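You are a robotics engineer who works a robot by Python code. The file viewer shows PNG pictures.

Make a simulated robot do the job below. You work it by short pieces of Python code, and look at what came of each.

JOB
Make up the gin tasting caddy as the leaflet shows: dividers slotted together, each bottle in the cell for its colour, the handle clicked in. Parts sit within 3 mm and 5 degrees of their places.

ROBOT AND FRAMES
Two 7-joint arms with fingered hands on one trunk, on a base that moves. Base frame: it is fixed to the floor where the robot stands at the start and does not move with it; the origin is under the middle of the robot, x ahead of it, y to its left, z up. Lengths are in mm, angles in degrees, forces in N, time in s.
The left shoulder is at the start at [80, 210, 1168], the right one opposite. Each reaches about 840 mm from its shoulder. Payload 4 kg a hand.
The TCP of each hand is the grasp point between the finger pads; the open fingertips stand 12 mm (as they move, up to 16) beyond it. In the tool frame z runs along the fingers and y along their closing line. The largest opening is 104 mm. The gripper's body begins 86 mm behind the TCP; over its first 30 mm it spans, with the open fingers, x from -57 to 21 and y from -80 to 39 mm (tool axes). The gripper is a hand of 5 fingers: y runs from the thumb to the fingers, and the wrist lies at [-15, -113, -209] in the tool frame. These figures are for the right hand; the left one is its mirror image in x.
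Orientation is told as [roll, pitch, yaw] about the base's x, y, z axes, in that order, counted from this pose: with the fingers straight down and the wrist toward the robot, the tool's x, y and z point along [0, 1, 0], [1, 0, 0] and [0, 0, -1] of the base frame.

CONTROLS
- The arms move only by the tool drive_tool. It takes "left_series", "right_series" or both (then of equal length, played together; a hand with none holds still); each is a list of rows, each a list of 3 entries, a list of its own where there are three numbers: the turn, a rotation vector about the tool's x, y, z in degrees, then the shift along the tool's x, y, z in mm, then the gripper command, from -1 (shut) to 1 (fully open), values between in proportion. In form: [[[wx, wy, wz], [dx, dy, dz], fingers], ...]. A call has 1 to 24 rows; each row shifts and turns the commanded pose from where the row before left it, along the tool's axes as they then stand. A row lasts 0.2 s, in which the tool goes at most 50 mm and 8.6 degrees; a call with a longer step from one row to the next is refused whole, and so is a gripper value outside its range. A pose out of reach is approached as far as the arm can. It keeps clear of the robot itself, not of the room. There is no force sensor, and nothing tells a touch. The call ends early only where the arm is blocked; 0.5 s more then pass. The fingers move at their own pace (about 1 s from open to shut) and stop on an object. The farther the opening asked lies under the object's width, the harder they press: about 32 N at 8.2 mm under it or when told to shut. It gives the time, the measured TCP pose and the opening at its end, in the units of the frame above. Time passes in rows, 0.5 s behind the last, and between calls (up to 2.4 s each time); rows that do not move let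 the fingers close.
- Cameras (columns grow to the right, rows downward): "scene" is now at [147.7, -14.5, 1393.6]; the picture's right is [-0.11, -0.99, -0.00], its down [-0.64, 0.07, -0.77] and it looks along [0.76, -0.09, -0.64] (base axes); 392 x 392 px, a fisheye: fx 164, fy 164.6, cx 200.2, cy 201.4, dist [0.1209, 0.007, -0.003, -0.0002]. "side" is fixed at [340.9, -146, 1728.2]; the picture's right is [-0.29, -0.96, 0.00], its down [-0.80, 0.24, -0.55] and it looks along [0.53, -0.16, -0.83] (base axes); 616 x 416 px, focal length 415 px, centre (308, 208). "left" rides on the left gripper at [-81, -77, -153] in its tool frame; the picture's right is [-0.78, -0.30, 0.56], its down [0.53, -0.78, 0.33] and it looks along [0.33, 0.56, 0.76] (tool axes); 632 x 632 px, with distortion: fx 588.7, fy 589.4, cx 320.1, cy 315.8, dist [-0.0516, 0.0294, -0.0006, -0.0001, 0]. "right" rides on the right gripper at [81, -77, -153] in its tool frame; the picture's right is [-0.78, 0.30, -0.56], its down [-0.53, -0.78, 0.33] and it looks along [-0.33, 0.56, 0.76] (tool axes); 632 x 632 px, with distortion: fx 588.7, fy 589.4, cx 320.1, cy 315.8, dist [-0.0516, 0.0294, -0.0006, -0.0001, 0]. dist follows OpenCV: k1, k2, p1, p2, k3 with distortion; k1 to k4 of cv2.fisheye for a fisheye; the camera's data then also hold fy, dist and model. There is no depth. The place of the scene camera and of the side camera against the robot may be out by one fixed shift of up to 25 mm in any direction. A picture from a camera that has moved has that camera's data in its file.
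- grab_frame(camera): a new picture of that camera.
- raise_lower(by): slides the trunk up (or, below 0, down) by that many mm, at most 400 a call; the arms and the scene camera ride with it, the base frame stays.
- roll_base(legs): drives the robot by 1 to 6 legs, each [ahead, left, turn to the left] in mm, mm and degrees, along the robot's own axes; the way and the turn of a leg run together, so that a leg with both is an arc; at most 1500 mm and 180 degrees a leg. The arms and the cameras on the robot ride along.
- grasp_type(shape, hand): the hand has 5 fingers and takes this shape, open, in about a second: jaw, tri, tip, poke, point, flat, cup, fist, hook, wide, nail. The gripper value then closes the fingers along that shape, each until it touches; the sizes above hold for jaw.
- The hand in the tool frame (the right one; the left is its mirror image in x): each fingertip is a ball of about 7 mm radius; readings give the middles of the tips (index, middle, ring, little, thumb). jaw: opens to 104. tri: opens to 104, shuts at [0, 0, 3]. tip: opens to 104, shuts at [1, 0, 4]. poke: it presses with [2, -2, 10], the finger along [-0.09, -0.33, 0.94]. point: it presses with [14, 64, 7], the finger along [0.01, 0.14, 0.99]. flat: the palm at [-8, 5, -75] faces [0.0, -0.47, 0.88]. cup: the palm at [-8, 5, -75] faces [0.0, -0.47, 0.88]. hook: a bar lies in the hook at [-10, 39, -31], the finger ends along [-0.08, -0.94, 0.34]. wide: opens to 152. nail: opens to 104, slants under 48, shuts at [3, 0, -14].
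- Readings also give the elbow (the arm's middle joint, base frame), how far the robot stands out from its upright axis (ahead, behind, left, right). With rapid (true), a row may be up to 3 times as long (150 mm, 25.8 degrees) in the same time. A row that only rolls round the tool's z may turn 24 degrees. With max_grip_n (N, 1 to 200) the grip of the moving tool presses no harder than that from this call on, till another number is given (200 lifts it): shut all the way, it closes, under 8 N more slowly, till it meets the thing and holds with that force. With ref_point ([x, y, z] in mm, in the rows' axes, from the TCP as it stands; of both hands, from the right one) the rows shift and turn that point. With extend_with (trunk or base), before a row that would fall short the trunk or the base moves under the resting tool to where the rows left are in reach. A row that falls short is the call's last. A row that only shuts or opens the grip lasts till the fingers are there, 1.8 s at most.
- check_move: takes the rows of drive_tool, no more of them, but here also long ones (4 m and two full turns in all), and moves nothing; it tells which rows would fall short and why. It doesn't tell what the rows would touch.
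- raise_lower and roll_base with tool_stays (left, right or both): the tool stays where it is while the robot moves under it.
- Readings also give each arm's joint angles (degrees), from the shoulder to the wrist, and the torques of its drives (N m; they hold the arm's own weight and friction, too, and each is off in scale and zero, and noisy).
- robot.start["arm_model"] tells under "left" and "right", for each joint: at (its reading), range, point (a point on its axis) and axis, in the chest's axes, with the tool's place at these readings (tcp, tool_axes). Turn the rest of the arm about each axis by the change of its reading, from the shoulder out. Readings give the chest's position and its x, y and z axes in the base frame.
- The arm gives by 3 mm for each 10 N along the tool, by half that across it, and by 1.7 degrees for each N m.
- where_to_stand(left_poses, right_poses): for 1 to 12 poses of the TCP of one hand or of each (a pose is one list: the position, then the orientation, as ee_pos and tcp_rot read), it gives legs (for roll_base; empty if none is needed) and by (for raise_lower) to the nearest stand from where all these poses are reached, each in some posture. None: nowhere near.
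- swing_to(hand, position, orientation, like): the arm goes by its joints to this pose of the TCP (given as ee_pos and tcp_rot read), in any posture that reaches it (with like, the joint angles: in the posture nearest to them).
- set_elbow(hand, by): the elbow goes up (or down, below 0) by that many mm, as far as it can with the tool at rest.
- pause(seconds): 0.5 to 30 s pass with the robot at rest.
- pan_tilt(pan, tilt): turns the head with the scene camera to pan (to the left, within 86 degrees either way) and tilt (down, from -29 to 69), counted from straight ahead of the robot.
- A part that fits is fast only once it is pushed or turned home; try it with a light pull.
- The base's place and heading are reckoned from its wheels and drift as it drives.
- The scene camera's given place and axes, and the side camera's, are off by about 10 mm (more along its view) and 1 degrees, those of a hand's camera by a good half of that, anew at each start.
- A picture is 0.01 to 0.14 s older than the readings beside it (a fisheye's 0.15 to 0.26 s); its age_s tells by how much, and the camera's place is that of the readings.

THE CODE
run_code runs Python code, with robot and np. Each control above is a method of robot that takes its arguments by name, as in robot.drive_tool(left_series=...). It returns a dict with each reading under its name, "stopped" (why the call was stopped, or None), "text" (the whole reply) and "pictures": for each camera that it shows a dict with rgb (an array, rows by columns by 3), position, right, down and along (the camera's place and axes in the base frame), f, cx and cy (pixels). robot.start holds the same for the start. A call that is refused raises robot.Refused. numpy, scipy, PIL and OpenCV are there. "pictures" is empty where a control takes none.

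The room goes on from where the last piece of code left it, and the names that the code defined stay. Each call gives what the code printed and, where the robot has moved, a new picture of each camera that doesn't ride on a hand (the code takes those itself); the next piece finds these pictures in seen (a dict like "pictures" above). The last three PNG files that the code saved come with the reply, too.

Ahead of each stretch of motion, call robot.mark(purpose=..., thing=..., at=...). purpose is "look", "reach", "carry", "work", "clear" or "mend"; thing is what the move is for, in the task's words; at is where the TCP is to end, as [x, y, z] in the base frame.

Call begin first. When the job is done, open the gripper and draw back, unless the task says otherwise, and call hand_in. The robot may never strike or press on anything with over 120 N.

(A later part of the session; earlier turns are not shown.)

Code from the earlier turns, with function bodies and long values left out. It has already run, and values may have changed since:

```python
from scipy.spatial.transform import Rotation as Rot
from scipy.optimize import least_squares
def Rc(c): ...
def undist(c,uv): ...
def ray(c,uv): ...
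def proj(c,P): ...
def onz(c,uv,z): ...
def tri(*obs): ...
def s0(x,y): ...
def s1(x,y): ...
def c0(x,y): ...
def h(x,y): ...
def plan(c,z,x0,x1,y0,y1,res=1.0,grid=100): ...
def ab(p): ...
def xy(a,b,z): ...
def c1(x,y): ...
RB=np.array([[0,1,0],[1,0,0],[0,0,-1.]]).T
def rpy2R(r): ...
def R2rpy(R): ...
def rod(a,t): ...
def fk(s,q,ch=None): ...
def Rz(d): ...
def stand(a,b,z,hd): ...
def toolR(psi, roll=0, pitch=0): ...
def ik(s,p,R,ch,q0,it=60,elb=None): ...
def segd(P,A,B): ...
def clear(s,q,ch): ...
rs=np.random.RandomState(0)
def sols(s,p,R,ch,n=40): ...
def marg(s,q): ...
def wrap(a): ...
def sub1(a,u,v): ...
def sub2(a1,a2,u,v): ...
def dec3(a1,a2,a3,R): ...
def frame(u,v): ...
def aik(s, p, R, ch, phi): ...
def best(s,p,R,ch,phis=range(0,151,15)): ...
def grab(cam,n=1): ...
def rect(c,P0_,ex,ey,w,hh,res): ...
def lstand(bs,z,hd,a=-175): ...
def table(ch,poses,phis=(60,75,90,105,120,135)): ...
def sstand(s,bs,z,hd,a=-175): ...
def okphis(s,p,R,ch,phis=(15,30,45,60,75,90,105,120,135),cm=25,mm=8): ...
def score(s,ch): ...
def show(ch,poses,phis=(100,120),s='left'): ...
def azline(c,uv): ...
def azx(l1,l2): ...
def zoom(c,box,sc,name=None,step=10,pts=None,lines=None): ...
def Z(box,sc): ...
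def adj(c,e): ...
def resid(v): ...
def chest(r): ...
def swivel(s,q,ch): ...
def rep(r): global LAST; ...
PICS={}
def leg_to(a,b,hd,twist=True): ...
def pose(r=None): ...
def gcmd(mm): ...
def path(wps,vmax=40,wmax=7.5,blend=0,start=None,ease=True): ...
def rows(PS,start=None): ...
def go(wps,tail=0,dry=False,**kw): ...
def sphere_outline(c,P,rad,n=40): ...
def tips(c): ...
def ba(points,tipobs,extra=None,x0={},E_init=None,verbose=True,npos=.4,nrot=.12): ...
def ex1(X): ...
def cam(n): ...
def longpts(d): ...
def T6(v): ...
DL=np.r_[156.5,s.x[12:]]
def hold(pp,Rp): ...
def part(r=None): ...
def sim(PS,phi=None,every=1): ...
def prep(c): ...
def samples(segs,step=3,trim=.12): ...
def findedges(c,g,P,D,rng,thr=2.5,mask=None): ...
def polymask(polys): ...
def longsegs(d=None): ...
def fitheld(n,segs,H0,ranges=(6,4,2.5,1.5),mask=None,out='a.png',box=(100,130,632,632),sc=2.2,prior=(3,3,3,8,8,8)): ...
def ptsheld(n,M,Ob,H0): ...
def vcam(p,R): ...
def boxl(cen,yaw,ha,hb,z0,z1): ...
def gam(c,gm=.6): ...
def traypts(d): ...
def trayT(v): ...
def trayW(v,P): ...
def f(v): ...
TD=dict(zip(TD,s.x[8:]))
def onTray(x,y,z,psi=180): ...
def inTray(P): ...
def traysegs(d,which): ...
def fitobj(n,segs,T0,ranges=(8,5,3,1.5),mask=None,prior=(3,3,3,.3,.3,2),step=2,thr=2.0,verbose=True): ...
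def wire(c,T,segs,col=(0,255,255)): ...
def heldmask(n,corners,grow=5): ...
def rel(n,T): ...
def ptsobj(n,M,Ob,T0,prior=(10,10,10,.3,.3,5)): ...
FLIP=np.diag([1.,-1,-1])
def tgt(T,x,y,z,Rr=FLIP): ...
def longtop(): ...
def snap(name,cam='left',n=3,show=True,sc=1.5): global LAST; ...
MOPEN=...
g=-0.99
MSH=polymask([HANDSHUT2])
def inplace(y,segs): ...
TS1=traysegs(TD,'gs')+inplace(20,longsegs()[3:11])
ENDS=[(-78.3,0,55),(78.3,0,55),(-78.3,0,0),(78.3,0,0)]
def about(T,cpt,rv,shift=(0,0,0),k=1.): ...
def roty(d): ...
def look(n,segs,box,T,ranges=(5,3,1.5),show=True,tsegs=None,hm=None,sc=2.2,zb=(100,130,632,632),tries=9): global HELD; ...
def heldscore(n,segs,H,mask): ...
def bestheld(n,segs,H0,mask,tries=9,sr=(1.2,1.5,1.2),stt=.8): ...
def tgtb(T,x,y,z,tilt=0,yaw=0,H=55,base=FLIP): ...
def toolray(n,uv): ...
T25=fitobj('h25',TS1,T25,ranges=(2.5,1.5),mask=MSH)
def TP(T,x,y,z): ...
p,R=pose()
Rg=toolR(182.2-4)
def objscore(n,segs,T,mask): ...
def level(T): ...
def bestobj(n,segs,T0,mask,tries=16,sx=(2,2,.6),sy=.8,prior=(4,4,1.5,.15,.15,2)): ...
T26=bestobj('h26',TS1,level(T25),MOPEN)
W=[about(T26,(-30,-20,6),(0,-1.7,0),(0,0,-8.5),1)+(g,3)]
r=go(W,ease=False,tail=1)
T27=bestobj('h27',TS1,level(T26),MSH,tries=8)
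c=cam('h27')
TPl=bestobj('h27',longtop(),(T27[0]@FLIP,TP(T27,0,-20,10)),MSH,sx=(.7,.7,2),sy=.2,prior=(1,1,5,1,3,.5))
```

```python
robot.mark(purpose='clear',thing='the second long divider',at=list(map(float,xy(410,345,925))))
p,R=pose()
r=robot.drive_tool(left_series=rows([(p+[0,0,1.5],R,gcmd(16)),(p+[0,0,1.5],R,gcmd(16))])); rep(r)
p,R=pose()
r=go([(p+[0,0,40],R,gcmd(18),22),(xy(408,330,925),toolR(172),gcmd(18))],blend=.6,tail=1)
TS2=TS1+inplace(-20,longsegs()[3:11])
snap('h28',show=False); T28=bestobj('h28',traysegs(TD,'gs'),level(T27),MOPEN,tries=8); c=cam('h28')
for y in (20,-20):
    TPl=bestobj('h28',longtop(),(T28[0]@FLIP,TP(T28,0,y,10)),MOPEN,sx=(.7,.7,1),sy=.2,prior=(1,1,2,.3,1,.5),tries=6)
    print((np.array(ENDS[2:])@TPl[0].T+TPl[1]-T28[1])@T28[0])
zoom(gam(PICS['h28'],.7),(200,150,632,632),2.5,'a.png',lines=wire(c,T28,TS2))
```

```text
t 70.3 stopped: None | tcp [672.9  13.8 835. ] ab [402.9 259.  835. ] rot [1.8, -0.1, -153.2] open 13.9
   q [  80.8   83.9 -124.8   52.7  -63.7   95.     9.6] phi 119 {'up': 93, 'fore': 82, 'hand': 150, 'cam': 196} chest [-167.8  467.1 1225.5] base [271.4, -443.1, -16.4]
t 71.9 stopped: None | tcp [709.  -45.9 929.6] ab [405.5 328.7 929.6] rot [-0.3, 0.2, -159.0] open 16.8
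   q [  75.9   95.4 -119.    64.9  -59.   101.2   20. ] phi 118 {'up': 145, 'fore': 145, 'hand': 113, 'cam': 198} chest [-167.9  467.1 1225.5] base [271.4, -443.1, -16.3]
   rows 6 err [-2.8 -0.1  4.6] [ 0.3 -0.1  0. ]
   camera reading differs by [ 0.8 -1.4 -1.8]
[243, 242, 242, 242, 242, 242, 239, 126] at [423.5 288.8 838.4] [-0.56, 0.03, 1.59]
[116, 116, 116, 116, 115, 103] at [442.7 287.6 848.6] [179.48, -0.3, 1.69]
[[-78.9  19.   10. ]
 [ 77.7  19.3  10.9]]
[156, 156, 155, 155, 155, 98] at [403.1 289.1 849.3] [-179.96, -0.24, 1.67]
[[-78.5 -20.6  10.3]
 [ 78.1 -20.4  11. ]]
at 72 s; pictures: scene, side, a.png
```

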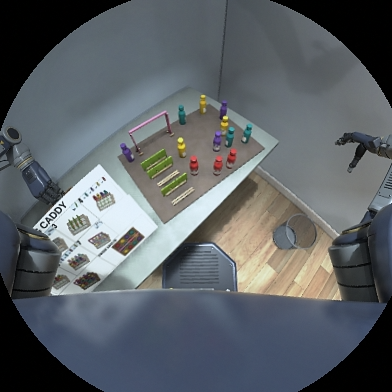

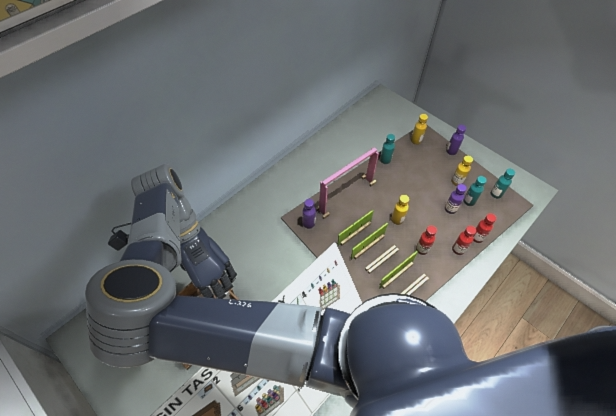

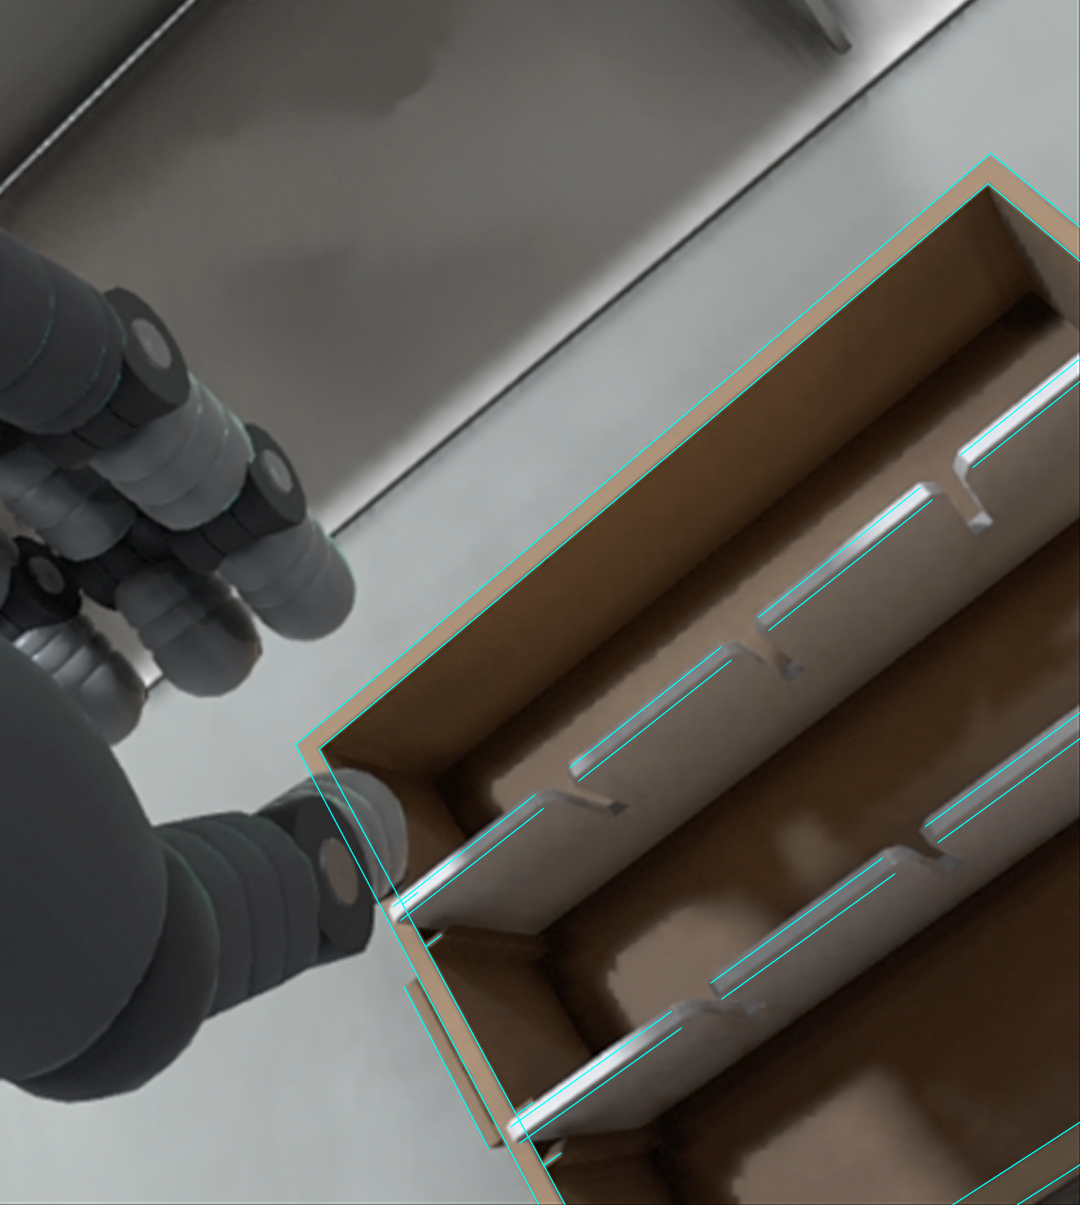

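```python
robot.mark(purpose='reach',thing='the first short divider',at=list(map(float,xy(167,684,832))))
g=gcmd(26)
W=[(xy(390,510,948),toolR(173),g),(xy(325,645,955),toolR(173),g),(xy(230,682,940),toolR(173),g),(xy(172,686,900),toolR(173),g,28)]
r=go(W,blend=.8,vmax=42)
r=robot.grasp_type(shape='tri',hand='left'); rep(r); print(r['left_fingertips'])
c=snap('h29')
```

```text
t 75.2 stopped: None | tcp [ 679.3 -473.5  899.8] ab [172.2 688.3 899.8] rot [0.1, 0.1, -158.1] open 23.9
   q [  29.5   89.6 -112.9   80.8  -47.6   72.4   75.2] phi 108 {'up': 114, 'fore': 75, 'hand': 110, 'cam': 34} chest [-167.1  467.9 1221.4] base [271.4, -443.1, -16.4]
   rows 14 err [ 1.3 -1.9 -0.2] [-0.1 -0.1 -0.1]
t 76.1 stopped: None | tcp [ 679.6 -472.4  900. ] ab [173.  687.5 900. ] rot [0.2, 0.1, -158.0] open 103.5
   q [  29.5   89.6 -112.8   80.6  -47.5   72.5   75.1] phi 107 {'up': 114, 'fore': 76, 'hand': 111, 'cam': 34} chest [-167.1  467.9 1221.4] base [271.4, -443.1, -16.4]
[[-8.9, 57.5, 2.9], [8.3, 59.3, 4.0], [25.0, -8.2, -52.1], [36.0, -9.1, -57.4], [-0.6, -58.5, 2.3]]
at 76 s; pictures: scene, side, h29.png
```

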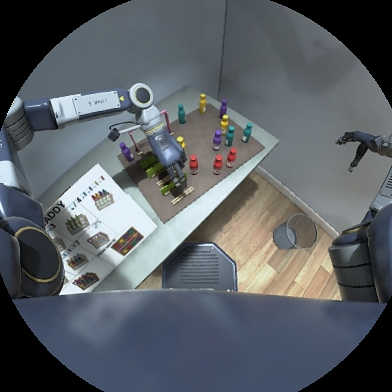

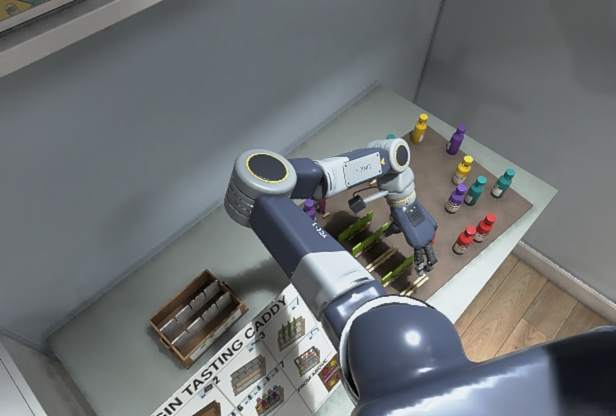

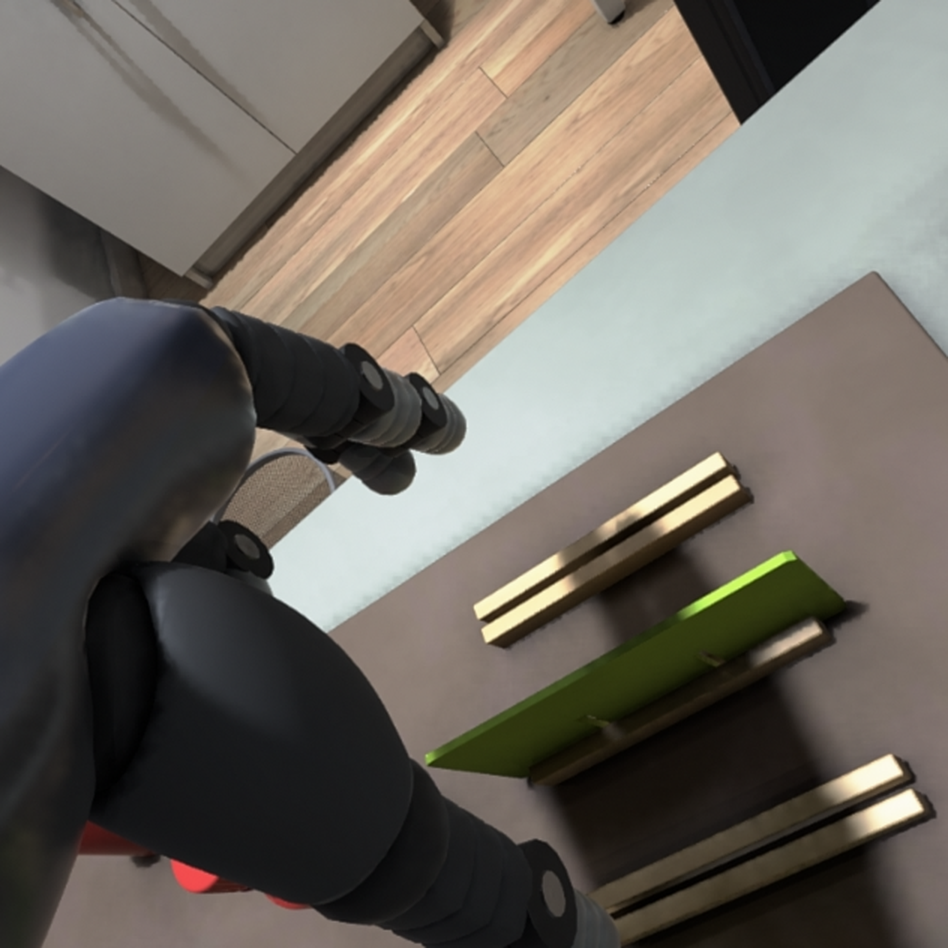

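```python
def grsegs(L=116.5,H=55,P=19.85,D=27,w=3.6,cc=2,mw=7.6,cd=3.6,t=2.8):
    y=-t/2; S=[((-L/2+cc,yy,0),(L/2-cc,yy,0)) for yy in (y,-y)]+[((sx*L/2,y,cc),(sx*L/2,y,H-cc)) for sx in(-1,1)]
    xs=[-L/2+cc,-P-mw/2,-P+mw/2,P-mw/2,P+mw/2,L/2-cc]; S+=[((xs[i],y,H),(xs[i+1],y,H)) for i in (0,2,4)]
    for x in (-P,P): S+=[((x-w/2,y,D),(x-w/2,y,H-cd)),((x+w/2,y,D),(x+w/2,y,H-cd)),((x-w/2,y,D),(x+w/2,y,D))]
    return S
c=cam('h29')
for z in (843,844,845): A=onz(c,h(781,552),z);B=onz(c,h(425,756),z); print(z,ab(A),ab(B),np.linalg.norm(A-B))
GM=lambda L=116.5,H=55,t=2.8:dict(fTL=(-L/2+2,t/2,0),TL2=(-L/2,-t/2,2),BL1=(-L/2,-t/2,H-2),fTR=(L/2-2,t/2,0),TR2=(L/2,-t/2,2),BR1=(L/2,-t/2,H-2),BL2=(-L/2+2,-t/2,H),BR2=(L/2-2,-t/2,H))
T=ptsobj('h29',GM(),dict(fTL=h(781,552),TL2=h(797,557),BL1=h(846,603),fTR=h(425,756),TR2=h(427,766)),(toolR(173),xy(167,684,844)),prior=(10,10,.7,.5,.5,5))
TG=fitobj('h29',grsegs()[:4],T,ranges=(2.5,1.5),prior=(2,2,1,.5,.3,2)); print(ab(TG[1]),R2rpy(TG[0])-[0,0,29-360])
zoom(gam(PICS['h29'],.7),(270,340,600,540),3.6,'a.png',lines=wire(c,TG,grsegs()))
c=cam('h14'); zoom(gam(PICS['h14'],.7),(230,140,520,380),4,'b.png',lines=wire(c,TG,grsegs()))
```

```text
843 [173.3 629.9 843. ] [159.5 742.9 843. ] 113.7616013855582
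844 [173.7 629.9 844. ] [160.  742.2 844. ] 113.21133033271711
845 [174.1 629.8 845. ] [160.5 741.6 845. ] 112.66105927987603
pts d [ 1.5 -1.3 -0.4 -0.2  0.2 -0.1] res [-0.1 -1.  -0.4  0.8  0.1  0.4  0.5 -1.2  0.3  0.7]
fit d [-0.58, -0.24, 0.08, 0.33, -0.02, 0.15] n 161 med 0.32
[168.4 685.1 844.3] [  0.2   0.1 173. ]
at 76 s; pictures: a.png, b.png
```

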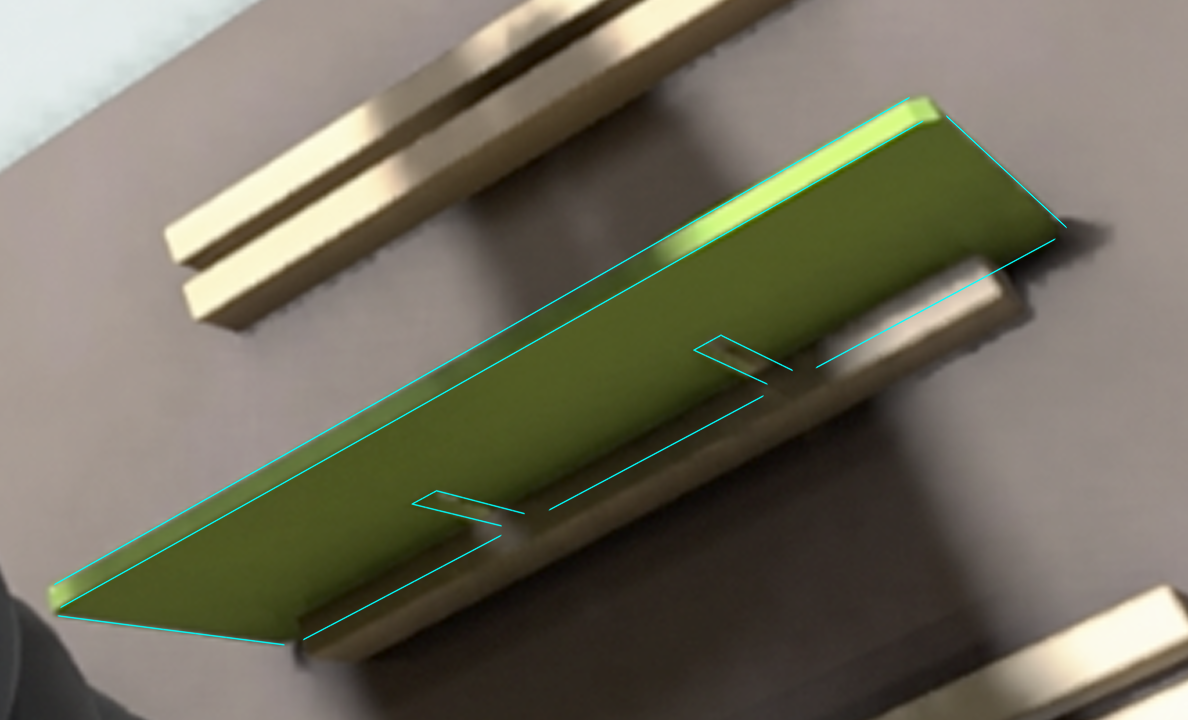

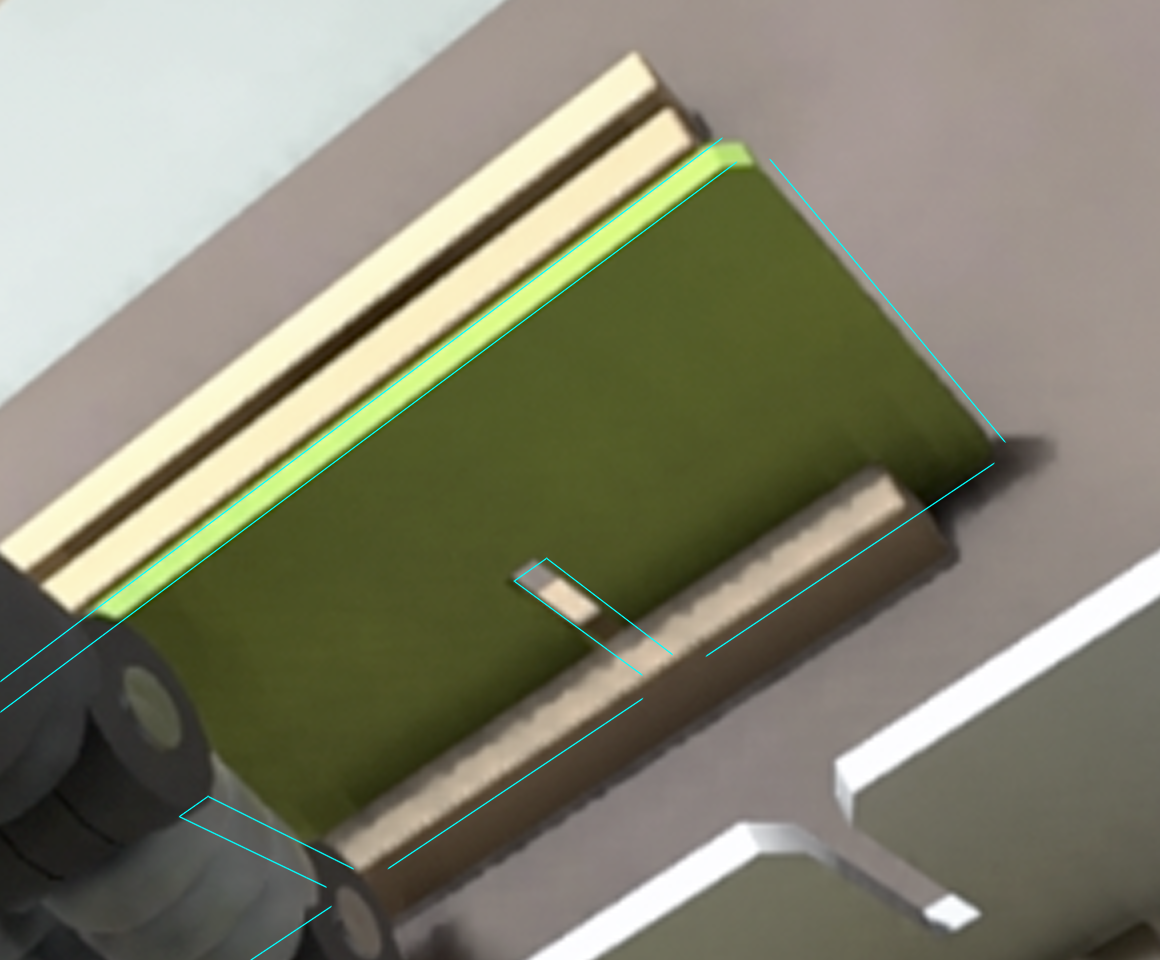

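```python
Rg=toolR(173); G=TG[1]+Rg@np.array([0,1,7.5])
r=go([(G+[0,0,40],Rg,gcmd(20),8),(G,Rg,gcmd(20),14)],ease=False,tail=1); print(r['left_fingertips'])
g=-0.99
r=robot.drive_tool(left_series=[[[0,0,0],[0,0,0],g]],max_grip_n=12); rep(r); print(r['left_fingertips'])
c=snap('h30')
```

```text
t 78.6 stopped: None | tcp [ 674.6 -473.   835.3] ab [168.3 685.6 835.3] rot [-0.2, -0.4, -157.9] open 19.3
   q [  27.4   82.  -117.3   75.7  -50.9   68.3   71.4] phi 107 {'up': 83, 'fore': 34, 'hand': 106, 'cam': 37} chest [-167.2  467.8 1221.4] base [271.4, -443.1, -16.4]
   rows 7 err [ 1.  -0.1 -1.5] [0.  0.5 0.1]
[[-9.4, 16.8, 4.2], [9.5, 18.5, 4.2], [24.8, -7.1, -54.3], [36.5, -8.3, -62.9], [0.3, -18.5, 3.6]]
t 80.1 stopped: None | tcp [ 674.3 -473.1  835.3] ab [168.  685.5 835.3] rot [-0.2, -0.4, -158.0] open 0.2
   q [  27.3   81.9 -117.3   75.7  -50.9   68.3   71.4] phi 107 {'up': 83, 'fore': 34, 'hand': 106, 'cam': 37} chest [-167.2  467.9 1221.4] base [271.4, -443.1, -16.4]
[[-8.1, 6.1, 3.4], [8.5, 5.8, 4.7], [24.3, -6.4, -60.2], [35.1, -8.3, -65.3], [-0.3, -7.3, 2.9]]
   camera reading differs by [-2.4  0.1  1.3]
at 80 s; pictures: scene, side, h30.png
```

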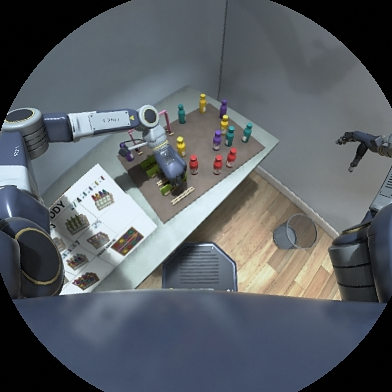

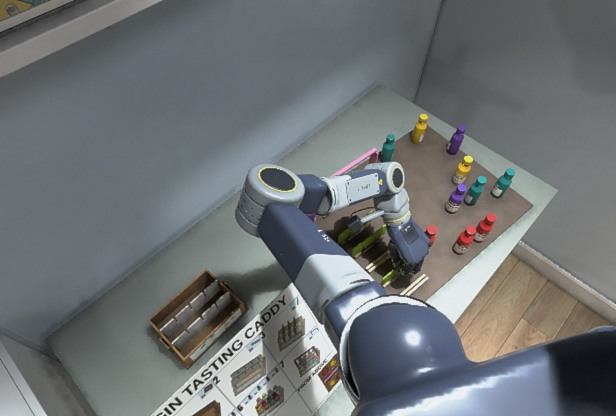

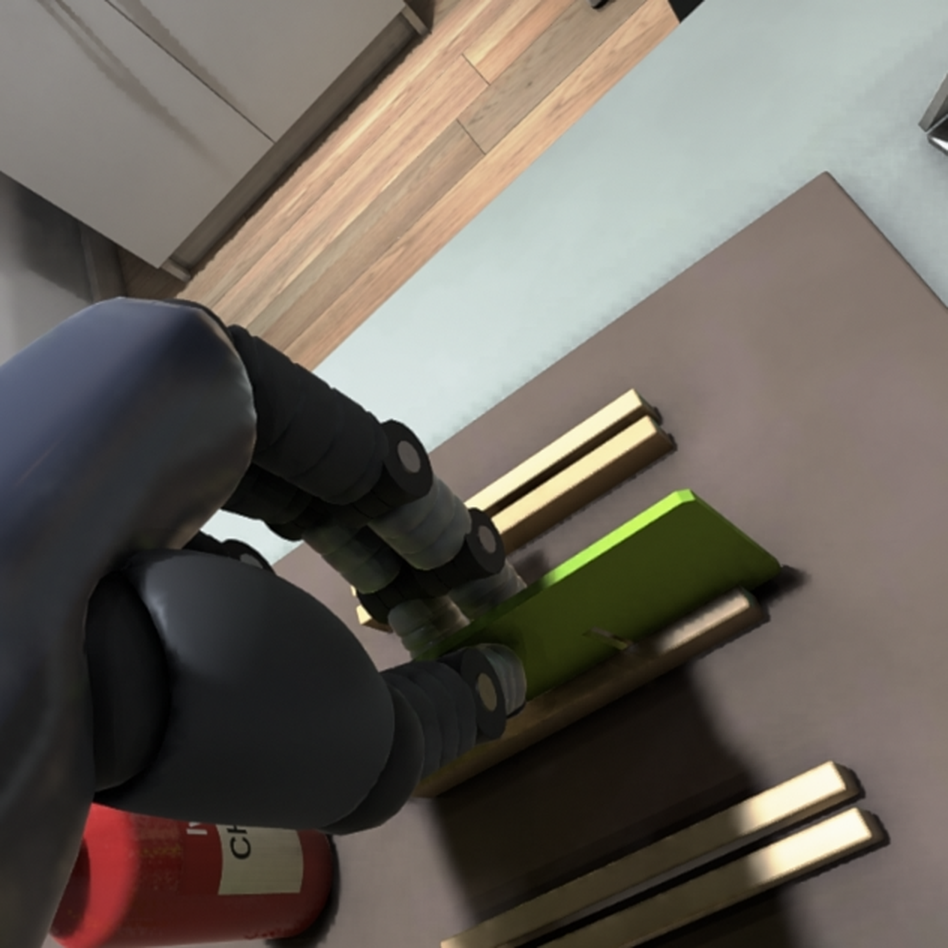

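```python
robot.mark(purpose='carry',thing='the first short divider',at=list(map(float,TP(T28,-40,0,2))))
p,R=pose(); HELD=(R.T@TG[0],R.T@(TG[1]-p))
r=go([(p+[0,0,22],R,g,9),(p+[0,0,70],R,g,28),(xy(275,680,955),toolR(158),g,34)],blend=.5); print(r['left_fingertips'])
snap('h31',show=False)
HELD=bestheld('h31',grsegs(),HELD,MSH,tries=16,sr=(2.5,2,2.5)); p,R=part(); c=cam('h31')
zoom(gam(PICS['h31'],.7),(150,280,580,600),2.8,'a.png',lines=wire(c,(R,p),grsegs(),(255,255,0)))
```

```text
t 82.5 stopped: None | tcp [ 765.4 -417.1  955. ] ab [274.9 680.7 955. ] rot [0.0, 0.1, -172.8] open 0.2
   q [  27.7   94.2 -109.8   61.8  -46.8   96.7   52.9] phi 109 {'up': 130, 'fore': 134, 'hand': 107, 'cam': 121} chest [-166.9  467.8 1221.4] base [271.4, -443.1, -16.4]
   rows 9 err [ 0.2 -0.7  0. ] [ 0.  -0.1  0.2]
[[-8.1, 6.1, 3.4], [8.6, 5.4, 3.3], [24.7, -5.3, -65.0], [37.6, -5.8, -69.9], [-0.3, -7.3, 2.9]]
   camera reading differs by [1.6 0.2 0.1]
[87, 87, 87, 87, 87, 87, 80, 61, 58, 55, 31, 19, 16, 15, 14, 12] held: t [ 0.6 -2.9 -8.9] yaw,pitch,roll [-3.9 -0.3  0.5] n 98 med 0.13 sd [0.09, 0.21, 0.39, 0.1, 0.15, 0.12]
at 82 s; pictures: scene, side, a.png
```

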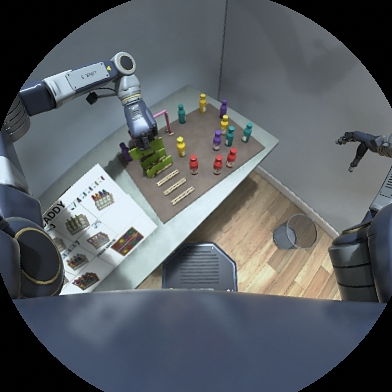

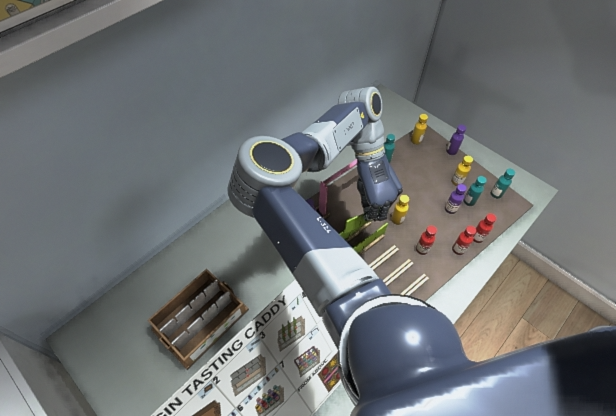

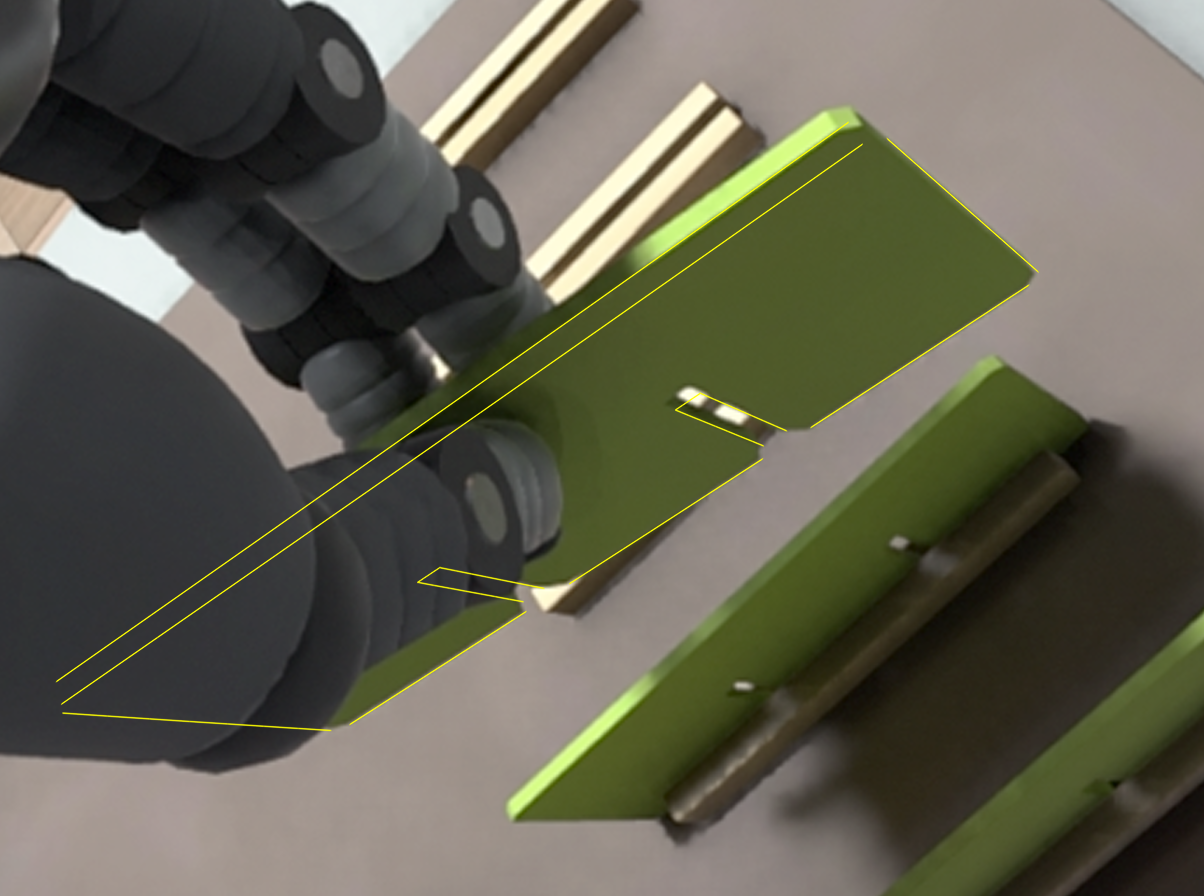

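```python
zN=Z((150,280),2.8)
def gpts(L=116.5,H=55,P=19.85,D=27,w=3.6,cc=2,mw=7.6,cd=3.6,t=2.8):
    y=-t/2; return dict(fTL=(-L/2+cc,-y,0),TL1=(-L/2+cc,y,0),TL2=(-L/2,y,cc),BL1=(-L/2,y,H-cc),BL2=(-L/2+cc,y,H),m1=(-P-mw/2,y,H),m2=(-P+mw/2,y,H),k1=(-P-w/2,y,H-cd),k2=(-P+w/2,y,H-cd),d1=(-P-w/2,y,D),d2=(-P+w/2,y,D),m3=(P-mw/2,y,H),m4=(P+mw/2,y,H),BR2=(L/2-cc,y,H))
H=ptsheld('h31',gpts(),dict(fTL=zN(826,111),TL1=zN(839,129),TL2=zN(866,125),BL1=zN(1036,271),BL2=zN(1029,285),m1=zN(806,429),m2=zN(760,460),d1=zN(695,387),m3=zN(568,583),m4=zN(523,611),BR2=zN(347,725)),HELD)
HELD=fitheld('h31',grsegs(),H,ranges=(2,1.5),mask=MSH,out=None)
def fitdims(n,segf,d0,sd,H0,mask):
    c=cam(n); g=prep(PICS[n]); p,R=pose(PICS[n]['read']); keys=list(d0); v=np.r_[np.zeros(6),[d0[k] for k in keys]]; v0=v.copy()
    S0=segf(**d0); cnt=[max(int(np.linalg.norm(np.subtract(b,a))/1.5),1) for a,b in S0]
    def PD(v):
        S=segf(**dict(zip(keys,v[6:]))); P=np.vstack([np.linspace(a,b,k+2)[1:-1] for (a,b),k in zip(S,cnt)]); D=np.vstack([np.tile(np.subtract(b,a)/np.linalg.norm(np.subtract(b,a)),(k,1)) for (a,b),k in zip(S,cnt)])
        Rl=H0[0]@Rot.from_rotvec(np.radians(v[3:6])).as_matrix(); return (P@Rl.T+H0[1]+v[:3])@R.T+p,D@(R@Rl).T,(Rl,H0[1]+v[:3])
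    for rg in (2.5,2,1.5):
        P,D,_=PD(v); m,nn,ok=findedges(c,g,P,D,rg,mask=mask)
        v=least_squares(lambda v:np.r_[((proj(c,PD(v)[0][ok])-m[ok])*nn[ok]).sum(1)/.5,(v-v0)/np.r_[2,2,2,3,3,3,sd]],v,loss='cauchy').x
    return dict(zip(keys,np.round(v[6:],2).tolist())),PD(v)[2]
GD,H=fitdims('h31',grsegs,dict(L=116.5,H=55,P=19.85,D=27,w=3.6,t=2.8),[1,.5,.05,1,.4,.3],HELD,MSH); print(GD)
GS=grsegs(**GD); HELD=fitheld('h31',GS,H,ranges=(1.5,),mask=MSH,box=(150,280,580,600),sc=2.8)
```

```text
held: t [  1.1  -1.2 -10.4] yaw,pitch,roll [-3.7  2.2 -0.2] n 114 med 0.17 sd [0.08, 0.18, 0.33, 0.1, 0.13, 0.12]
{'L': 116.64, 'H': 54.99, 'P': 19.85, 'D': 26.56, 'w': 3.59, 't': 2.55}
held: t [  1.2  -1.2 -10.3] yaw,pitch,roll [-3.6  2.3 -0.3] n 114 med 0.11 sd [0.08, 0.17, 0.33, 0.08, 0.13, 0.11]
at 82 s; pictures: a.png
```

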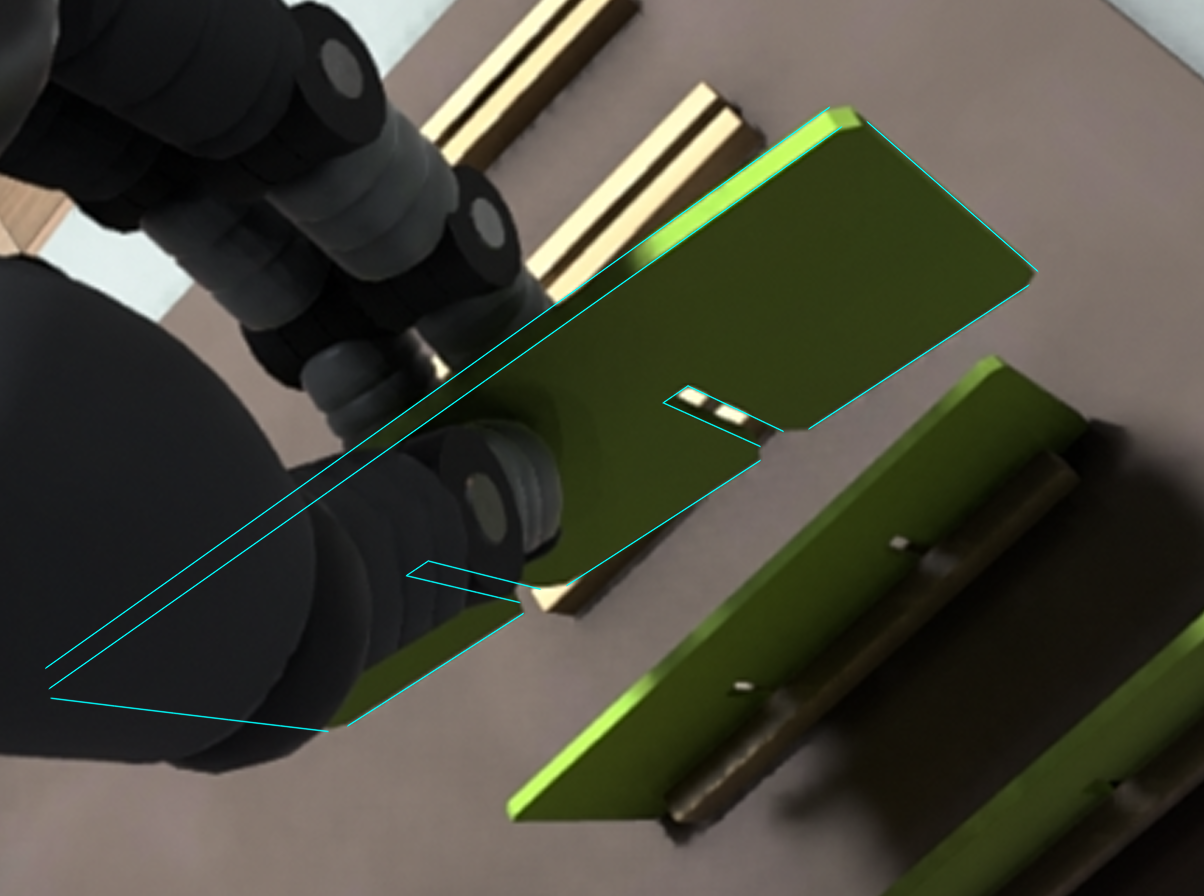

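```python
GROT=np.array([[0,-1,0],[-1,0,0],[0,0,-1.]]).T
GBOX=[(x,y,z) for x in(-58.3,58.3) for y in(-1.5,1.5) for z in(0,55)]; GENDS=[(-58.3,0,55),(58.3,0,55),(-58.3,0,0),(58.3,0,0)]
TT=level(T28)
def gtgt(T,x,y,z,tilt=0):
    Rr=rod([1.,0,0],np.radians(tilt))@GROT; top=np.array([x,y,z],float)-Rr@np.array([0,0,55.]); return tgt(T,*top,Rr)
W=[hold(xy(355,610,965),toolR(140))+(g,),hold(xy(412,480,945),toolR(112))+(g,),gtgt(TT,10,0,32)+(g,),gtgt(TT,-39.8,0,22)+(g,20)]
PS=go(W,blend=.8,vmax=38,dry=True); sim(PS,108,2)
sim([gtgt(TT,x,0,-45)+(g,) for x in (-39.8,0,39.8)],108); sim([gtgt(TT,x,0,-45)+(g,) for x in (-39.8,0,39.8)],118)
```

```text
16 rows; every row is in reach
0 [288.2 669.3 955. ] [  28.   93. -109.   60.  -49.  100.   49.] m 15 dq 4 {'up': 126, 'fore': 133, 'hand': 102, 'cam': 132}
2 [338.4 622.4 954.6] [  31.   92. -109.   55.  -58.  110.   30.] m 5 dq 10 {'up': 122, 'fore': 138, 'hand': 83, 'cam': 176}
4 [374.3 563.9 947.9] [  37.   92. -110.   60.  -69.  112.   13.] m 3 dq 8 {'up': 122, 'fore': 140, 'hand': 74, 'cam': 202}
6 [402.7 499.4 938.1] [  47.   92. -110.   69.  -81.  111.   -2.] m 4 dq 8 {'up': 122, 'fore': 137, 'hand': 87, 'cam': 218}
8 [415.8 431.  929.6] [  58.   92. -111.   79.  -91.  108.  -13.] m 7 dq 6 {'up': 124, 'fore': 127, 'hand': 97, 'cam': 221}
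10 [420.7 360.3 922. ] [  71.   92. -112.   88. -102.  104.  -23.] m 11 dq 6 {'up': 126, 'fore': 112, 'hand': 98, 'cam': 216}
12 [424.4 295.9 914.4] [  83.   92. -114.   93. -111.   99.  -34.] m 16 dq 5 {'up': 126, 'fore': 94, 'hand': 95, 'cam': 209}
14 [423.9 256.6 907. ] [  89.   91. -114.   93. -115.   96.  -38.] m 18 dq 3 {'up': 124, 'fore': 84, 'hand': 94, 'cam': 208}
15 [423.6 247.4 905.2] [  90.   91. -115.   93. -116.   96.  -39.] m 17 dq 1 {'up': 124, 'fore': 82, 'hand': 94, 'cam': 208}
0 [423.6 247.4 838.2] [  88.   83. -120.   87. -122.   90.  -37.] m 19 dq 90 {'up': 82, 'fore': 42, 'hand': 94, 'cam': 216}
1 [424.7 287.2 838.2] [  81.   83. -120.   86. -119.   92.  -32.] m 23 dq 6 {'up': 82, 'fore': 51, 'hand': 95, 'cam': 217}
2 [425.8 327.  838.2] [  75.   83. -120.   85. -115.   94.  -28.] m 21 dq 7 {'up': 84, 'fore': 59, 'hand': 96, 'cam': 218}
0 [423.6 247.4 838.2] [  84.   89. -127.   87. -115.   84.  -33.] m 20 dq 86 {'up': 114, 'fore': 58, 'hand': 94, 'cam': 216}
1 [424.7 287.2 838.2] [  77.   88. -127.   86. -112.   86.  -29.] m 20 dq 6 {'up': 113, 'fore': 65, 'hand': 95, 'cam': 217}
2 [425.8 327.  838.2] [  71.   88. -127.   85. -108.   88.  -26.] m 20 dq 7 {'up': 112, 'fore': 72, 'hand': 96, 'cam': 218}
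at 82 s; pictures: scene, side
```

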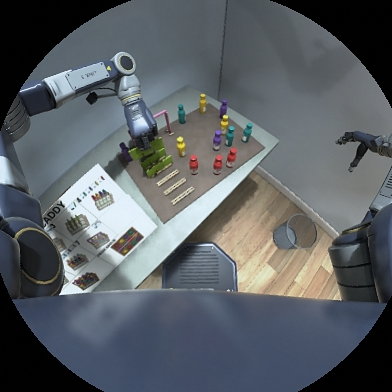

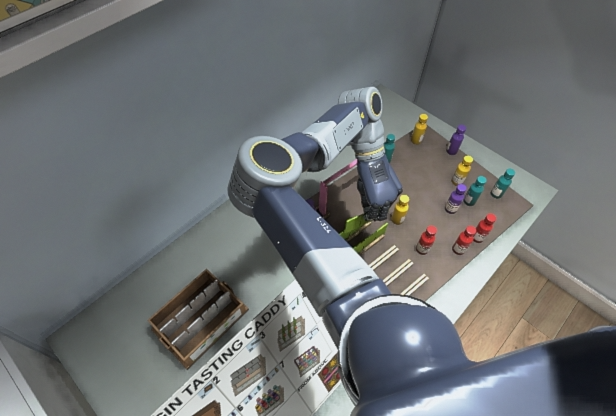

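```python
r=go(W,blend=.8,vmax=38,tail=2)
TS2=traysegs(TD,'s')+inplace(19.6,longsegs()[3:11])+inplace(-20.1,longsegs()[3:11])
def glook(n,T,segs=None,tsegs=None,tries=6,hsr=(.8,1,.8),show=True,zb=(130,130,632,632),sc=2.3):
    global HELD
    snap(n,show=False); segs=segs or GS; tsegs=tsegs or TS2
    HELD=bestheld(n,segs,HELD,MSH,tries,sr=hsr,stt=.5)
    T=bestobj(n,tsegs,level(T),MSH|heldmask(n,GBOX),tries=10,sx=(1.5,1.5,.6),sy=.5); c=cam(n); p,R=part(PICS[n]['read'])
    print(rel(n,T)(GENDS).tolist().__class__ and rel(n,T)(GENDS)); print('torques',LAST['left_joint torques'])
    if show: zoom(gam(PICS[n],.7),zb,sc,'a.png',lines=wire(c,T,tsegs)+wire(c,(R,p),segs,(255,255,0)))
    return T
T32=glook('h32',TT)
```

```text
t 86.7 stopped: None | tcp [687.   35.3 904.3] ab [425.6 247.  904.3] rot [0.6, -2.3, 117.1] open 0.2
   q [  83.7  101.6 -127.6   92.6 -104.1   83.5  -35.3] phi 126 {'up': 172, 'fore': 99, 'hand': 95, 'cam': 209} chest [-166.9  466.3 1223.9] base [271.4, -443.1, -16.4]
   rows 18 err [ 1.6  1.3 -0.9] [-0.1  0.2  0.2]
[112, 112, 112, 112, 112, 92] held: t [  0.9  -1.1 -10.8] yaw,pitch,roll [-4.6  3.6  0.5] n 128 med 0.18 sd [0.08, 0.22, 0.37, 0.11, 0.13, 0.08]
[162, 162, 162, 162, 162, 162, 162, 162] at [424.9 290.7 839.8] [0.42, -0.01, 1.7]
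[[-42.2  58.4  19.3]
 [-40.2 -58.2  22. ]
 [-43.5  59.6  74.3]
 [-41.5 -57.   77. ]]
torques [-0.49, 12.63, 2.35, -0.7, -0.48, 0.85, 0.08]
at 87 s; pictures: scene, side, a.png
```

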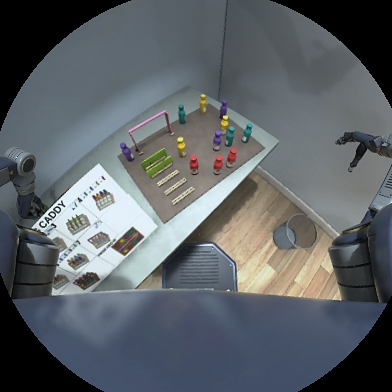

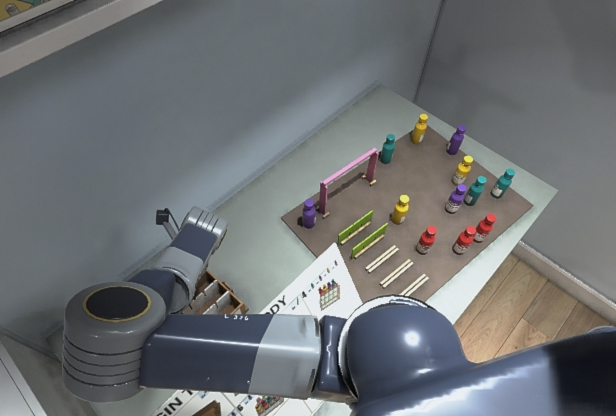

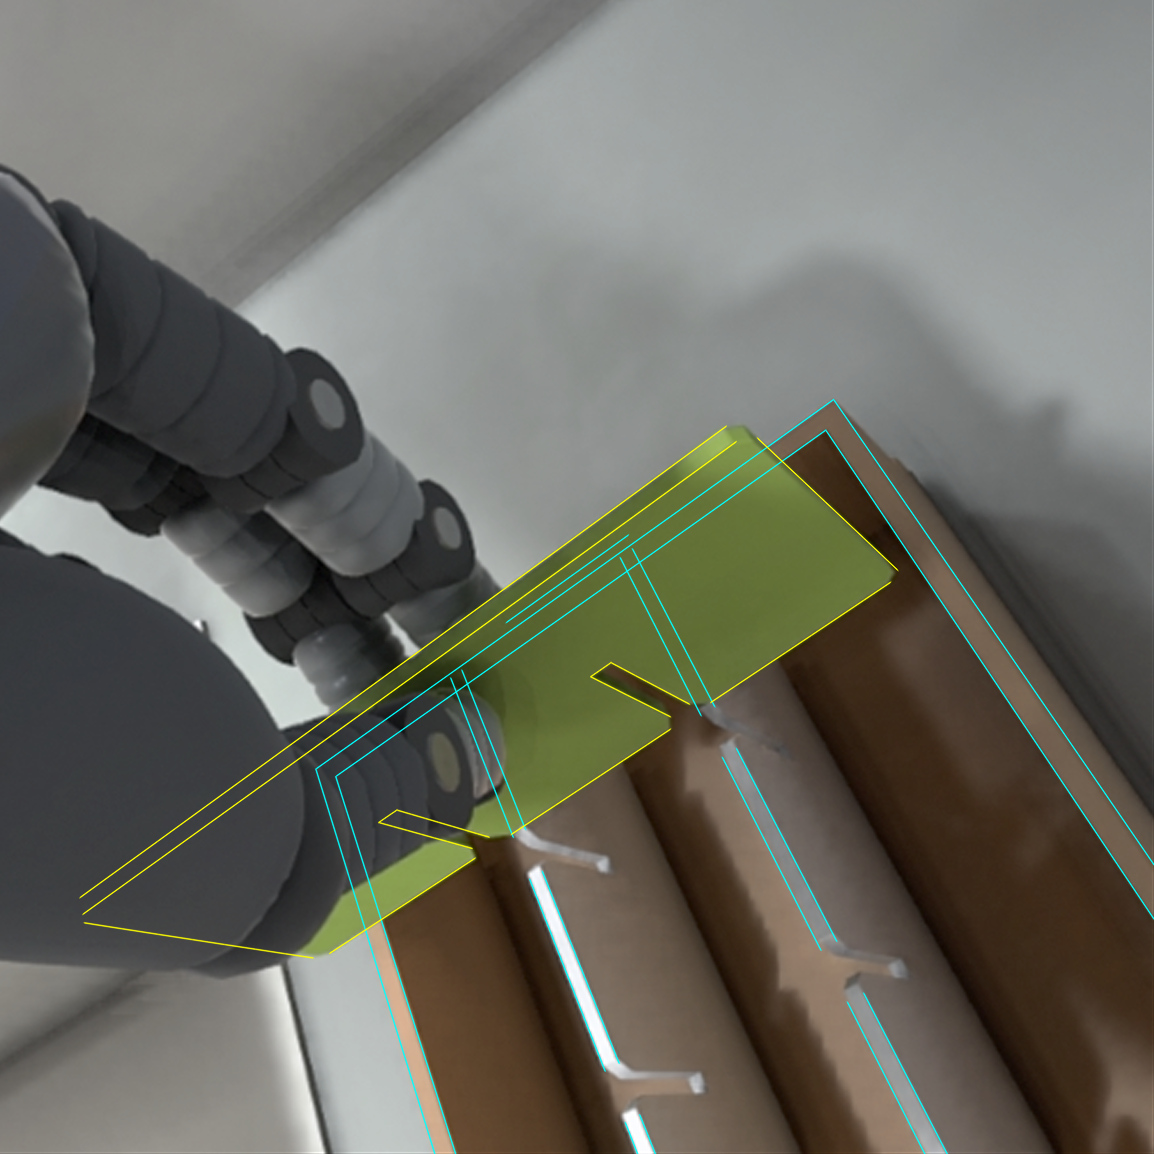

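```python
def crossedges():
    L,H,P,D,w,cc,mw,cd,t=DL; return [((x+s*mw/2,-t/2,0),(x+s*mw/2,t/2,0)) for x in(-P,0,P) for s in(-1,1)]
def slotedges(face=-1):
    L,H,P,D,w,cc,mw,cd,t=DL; y=face*t/2
    return [((x+s*w/2,y,cd),(x+s*w/2,y,D)) for x in(-P,0,P) for s in(-1,1)]+[((x-w/2,y,D),(x+w/2,y,D)) for x in(-P,0,P)]+[((x+s*mw/2,y,0),(x+s*w/2,y,cd)) for x in(-P,0,P) for s in(-1,1)]
LS=longsegs()[3:11]+crossedges()+slotedges()
TS3=traysegs(TD,'')+inplace(19.6,LS)+inplace(-20.1,LS)
T32b=bestobj('h32',TS3,level(T32),MSH|heldmask('h32',GBOX),tries=8,sx=(.7,.7,.3),sy=.3); print(rel('h32',T32b)(GENDS))
c=cam('h32'); zoom(gam(PICS['h32'],.7),(300,400,560,632),4.5,'b.png',lines=wire(c,T32b,TS3))
```

```text
[244, 244, 244, 244, 244, 244, 244, 191] at [425.1 289.7 840.3] [0.37, -1.23, 2.04]
[[-40.5  58.4  19.8]
 [-39.1 -58.1  22.3]
 [-40.6  59.6  74.8]
 [-39.2 -56.9  77.3]]
at 87 s; pictures: b.png
```

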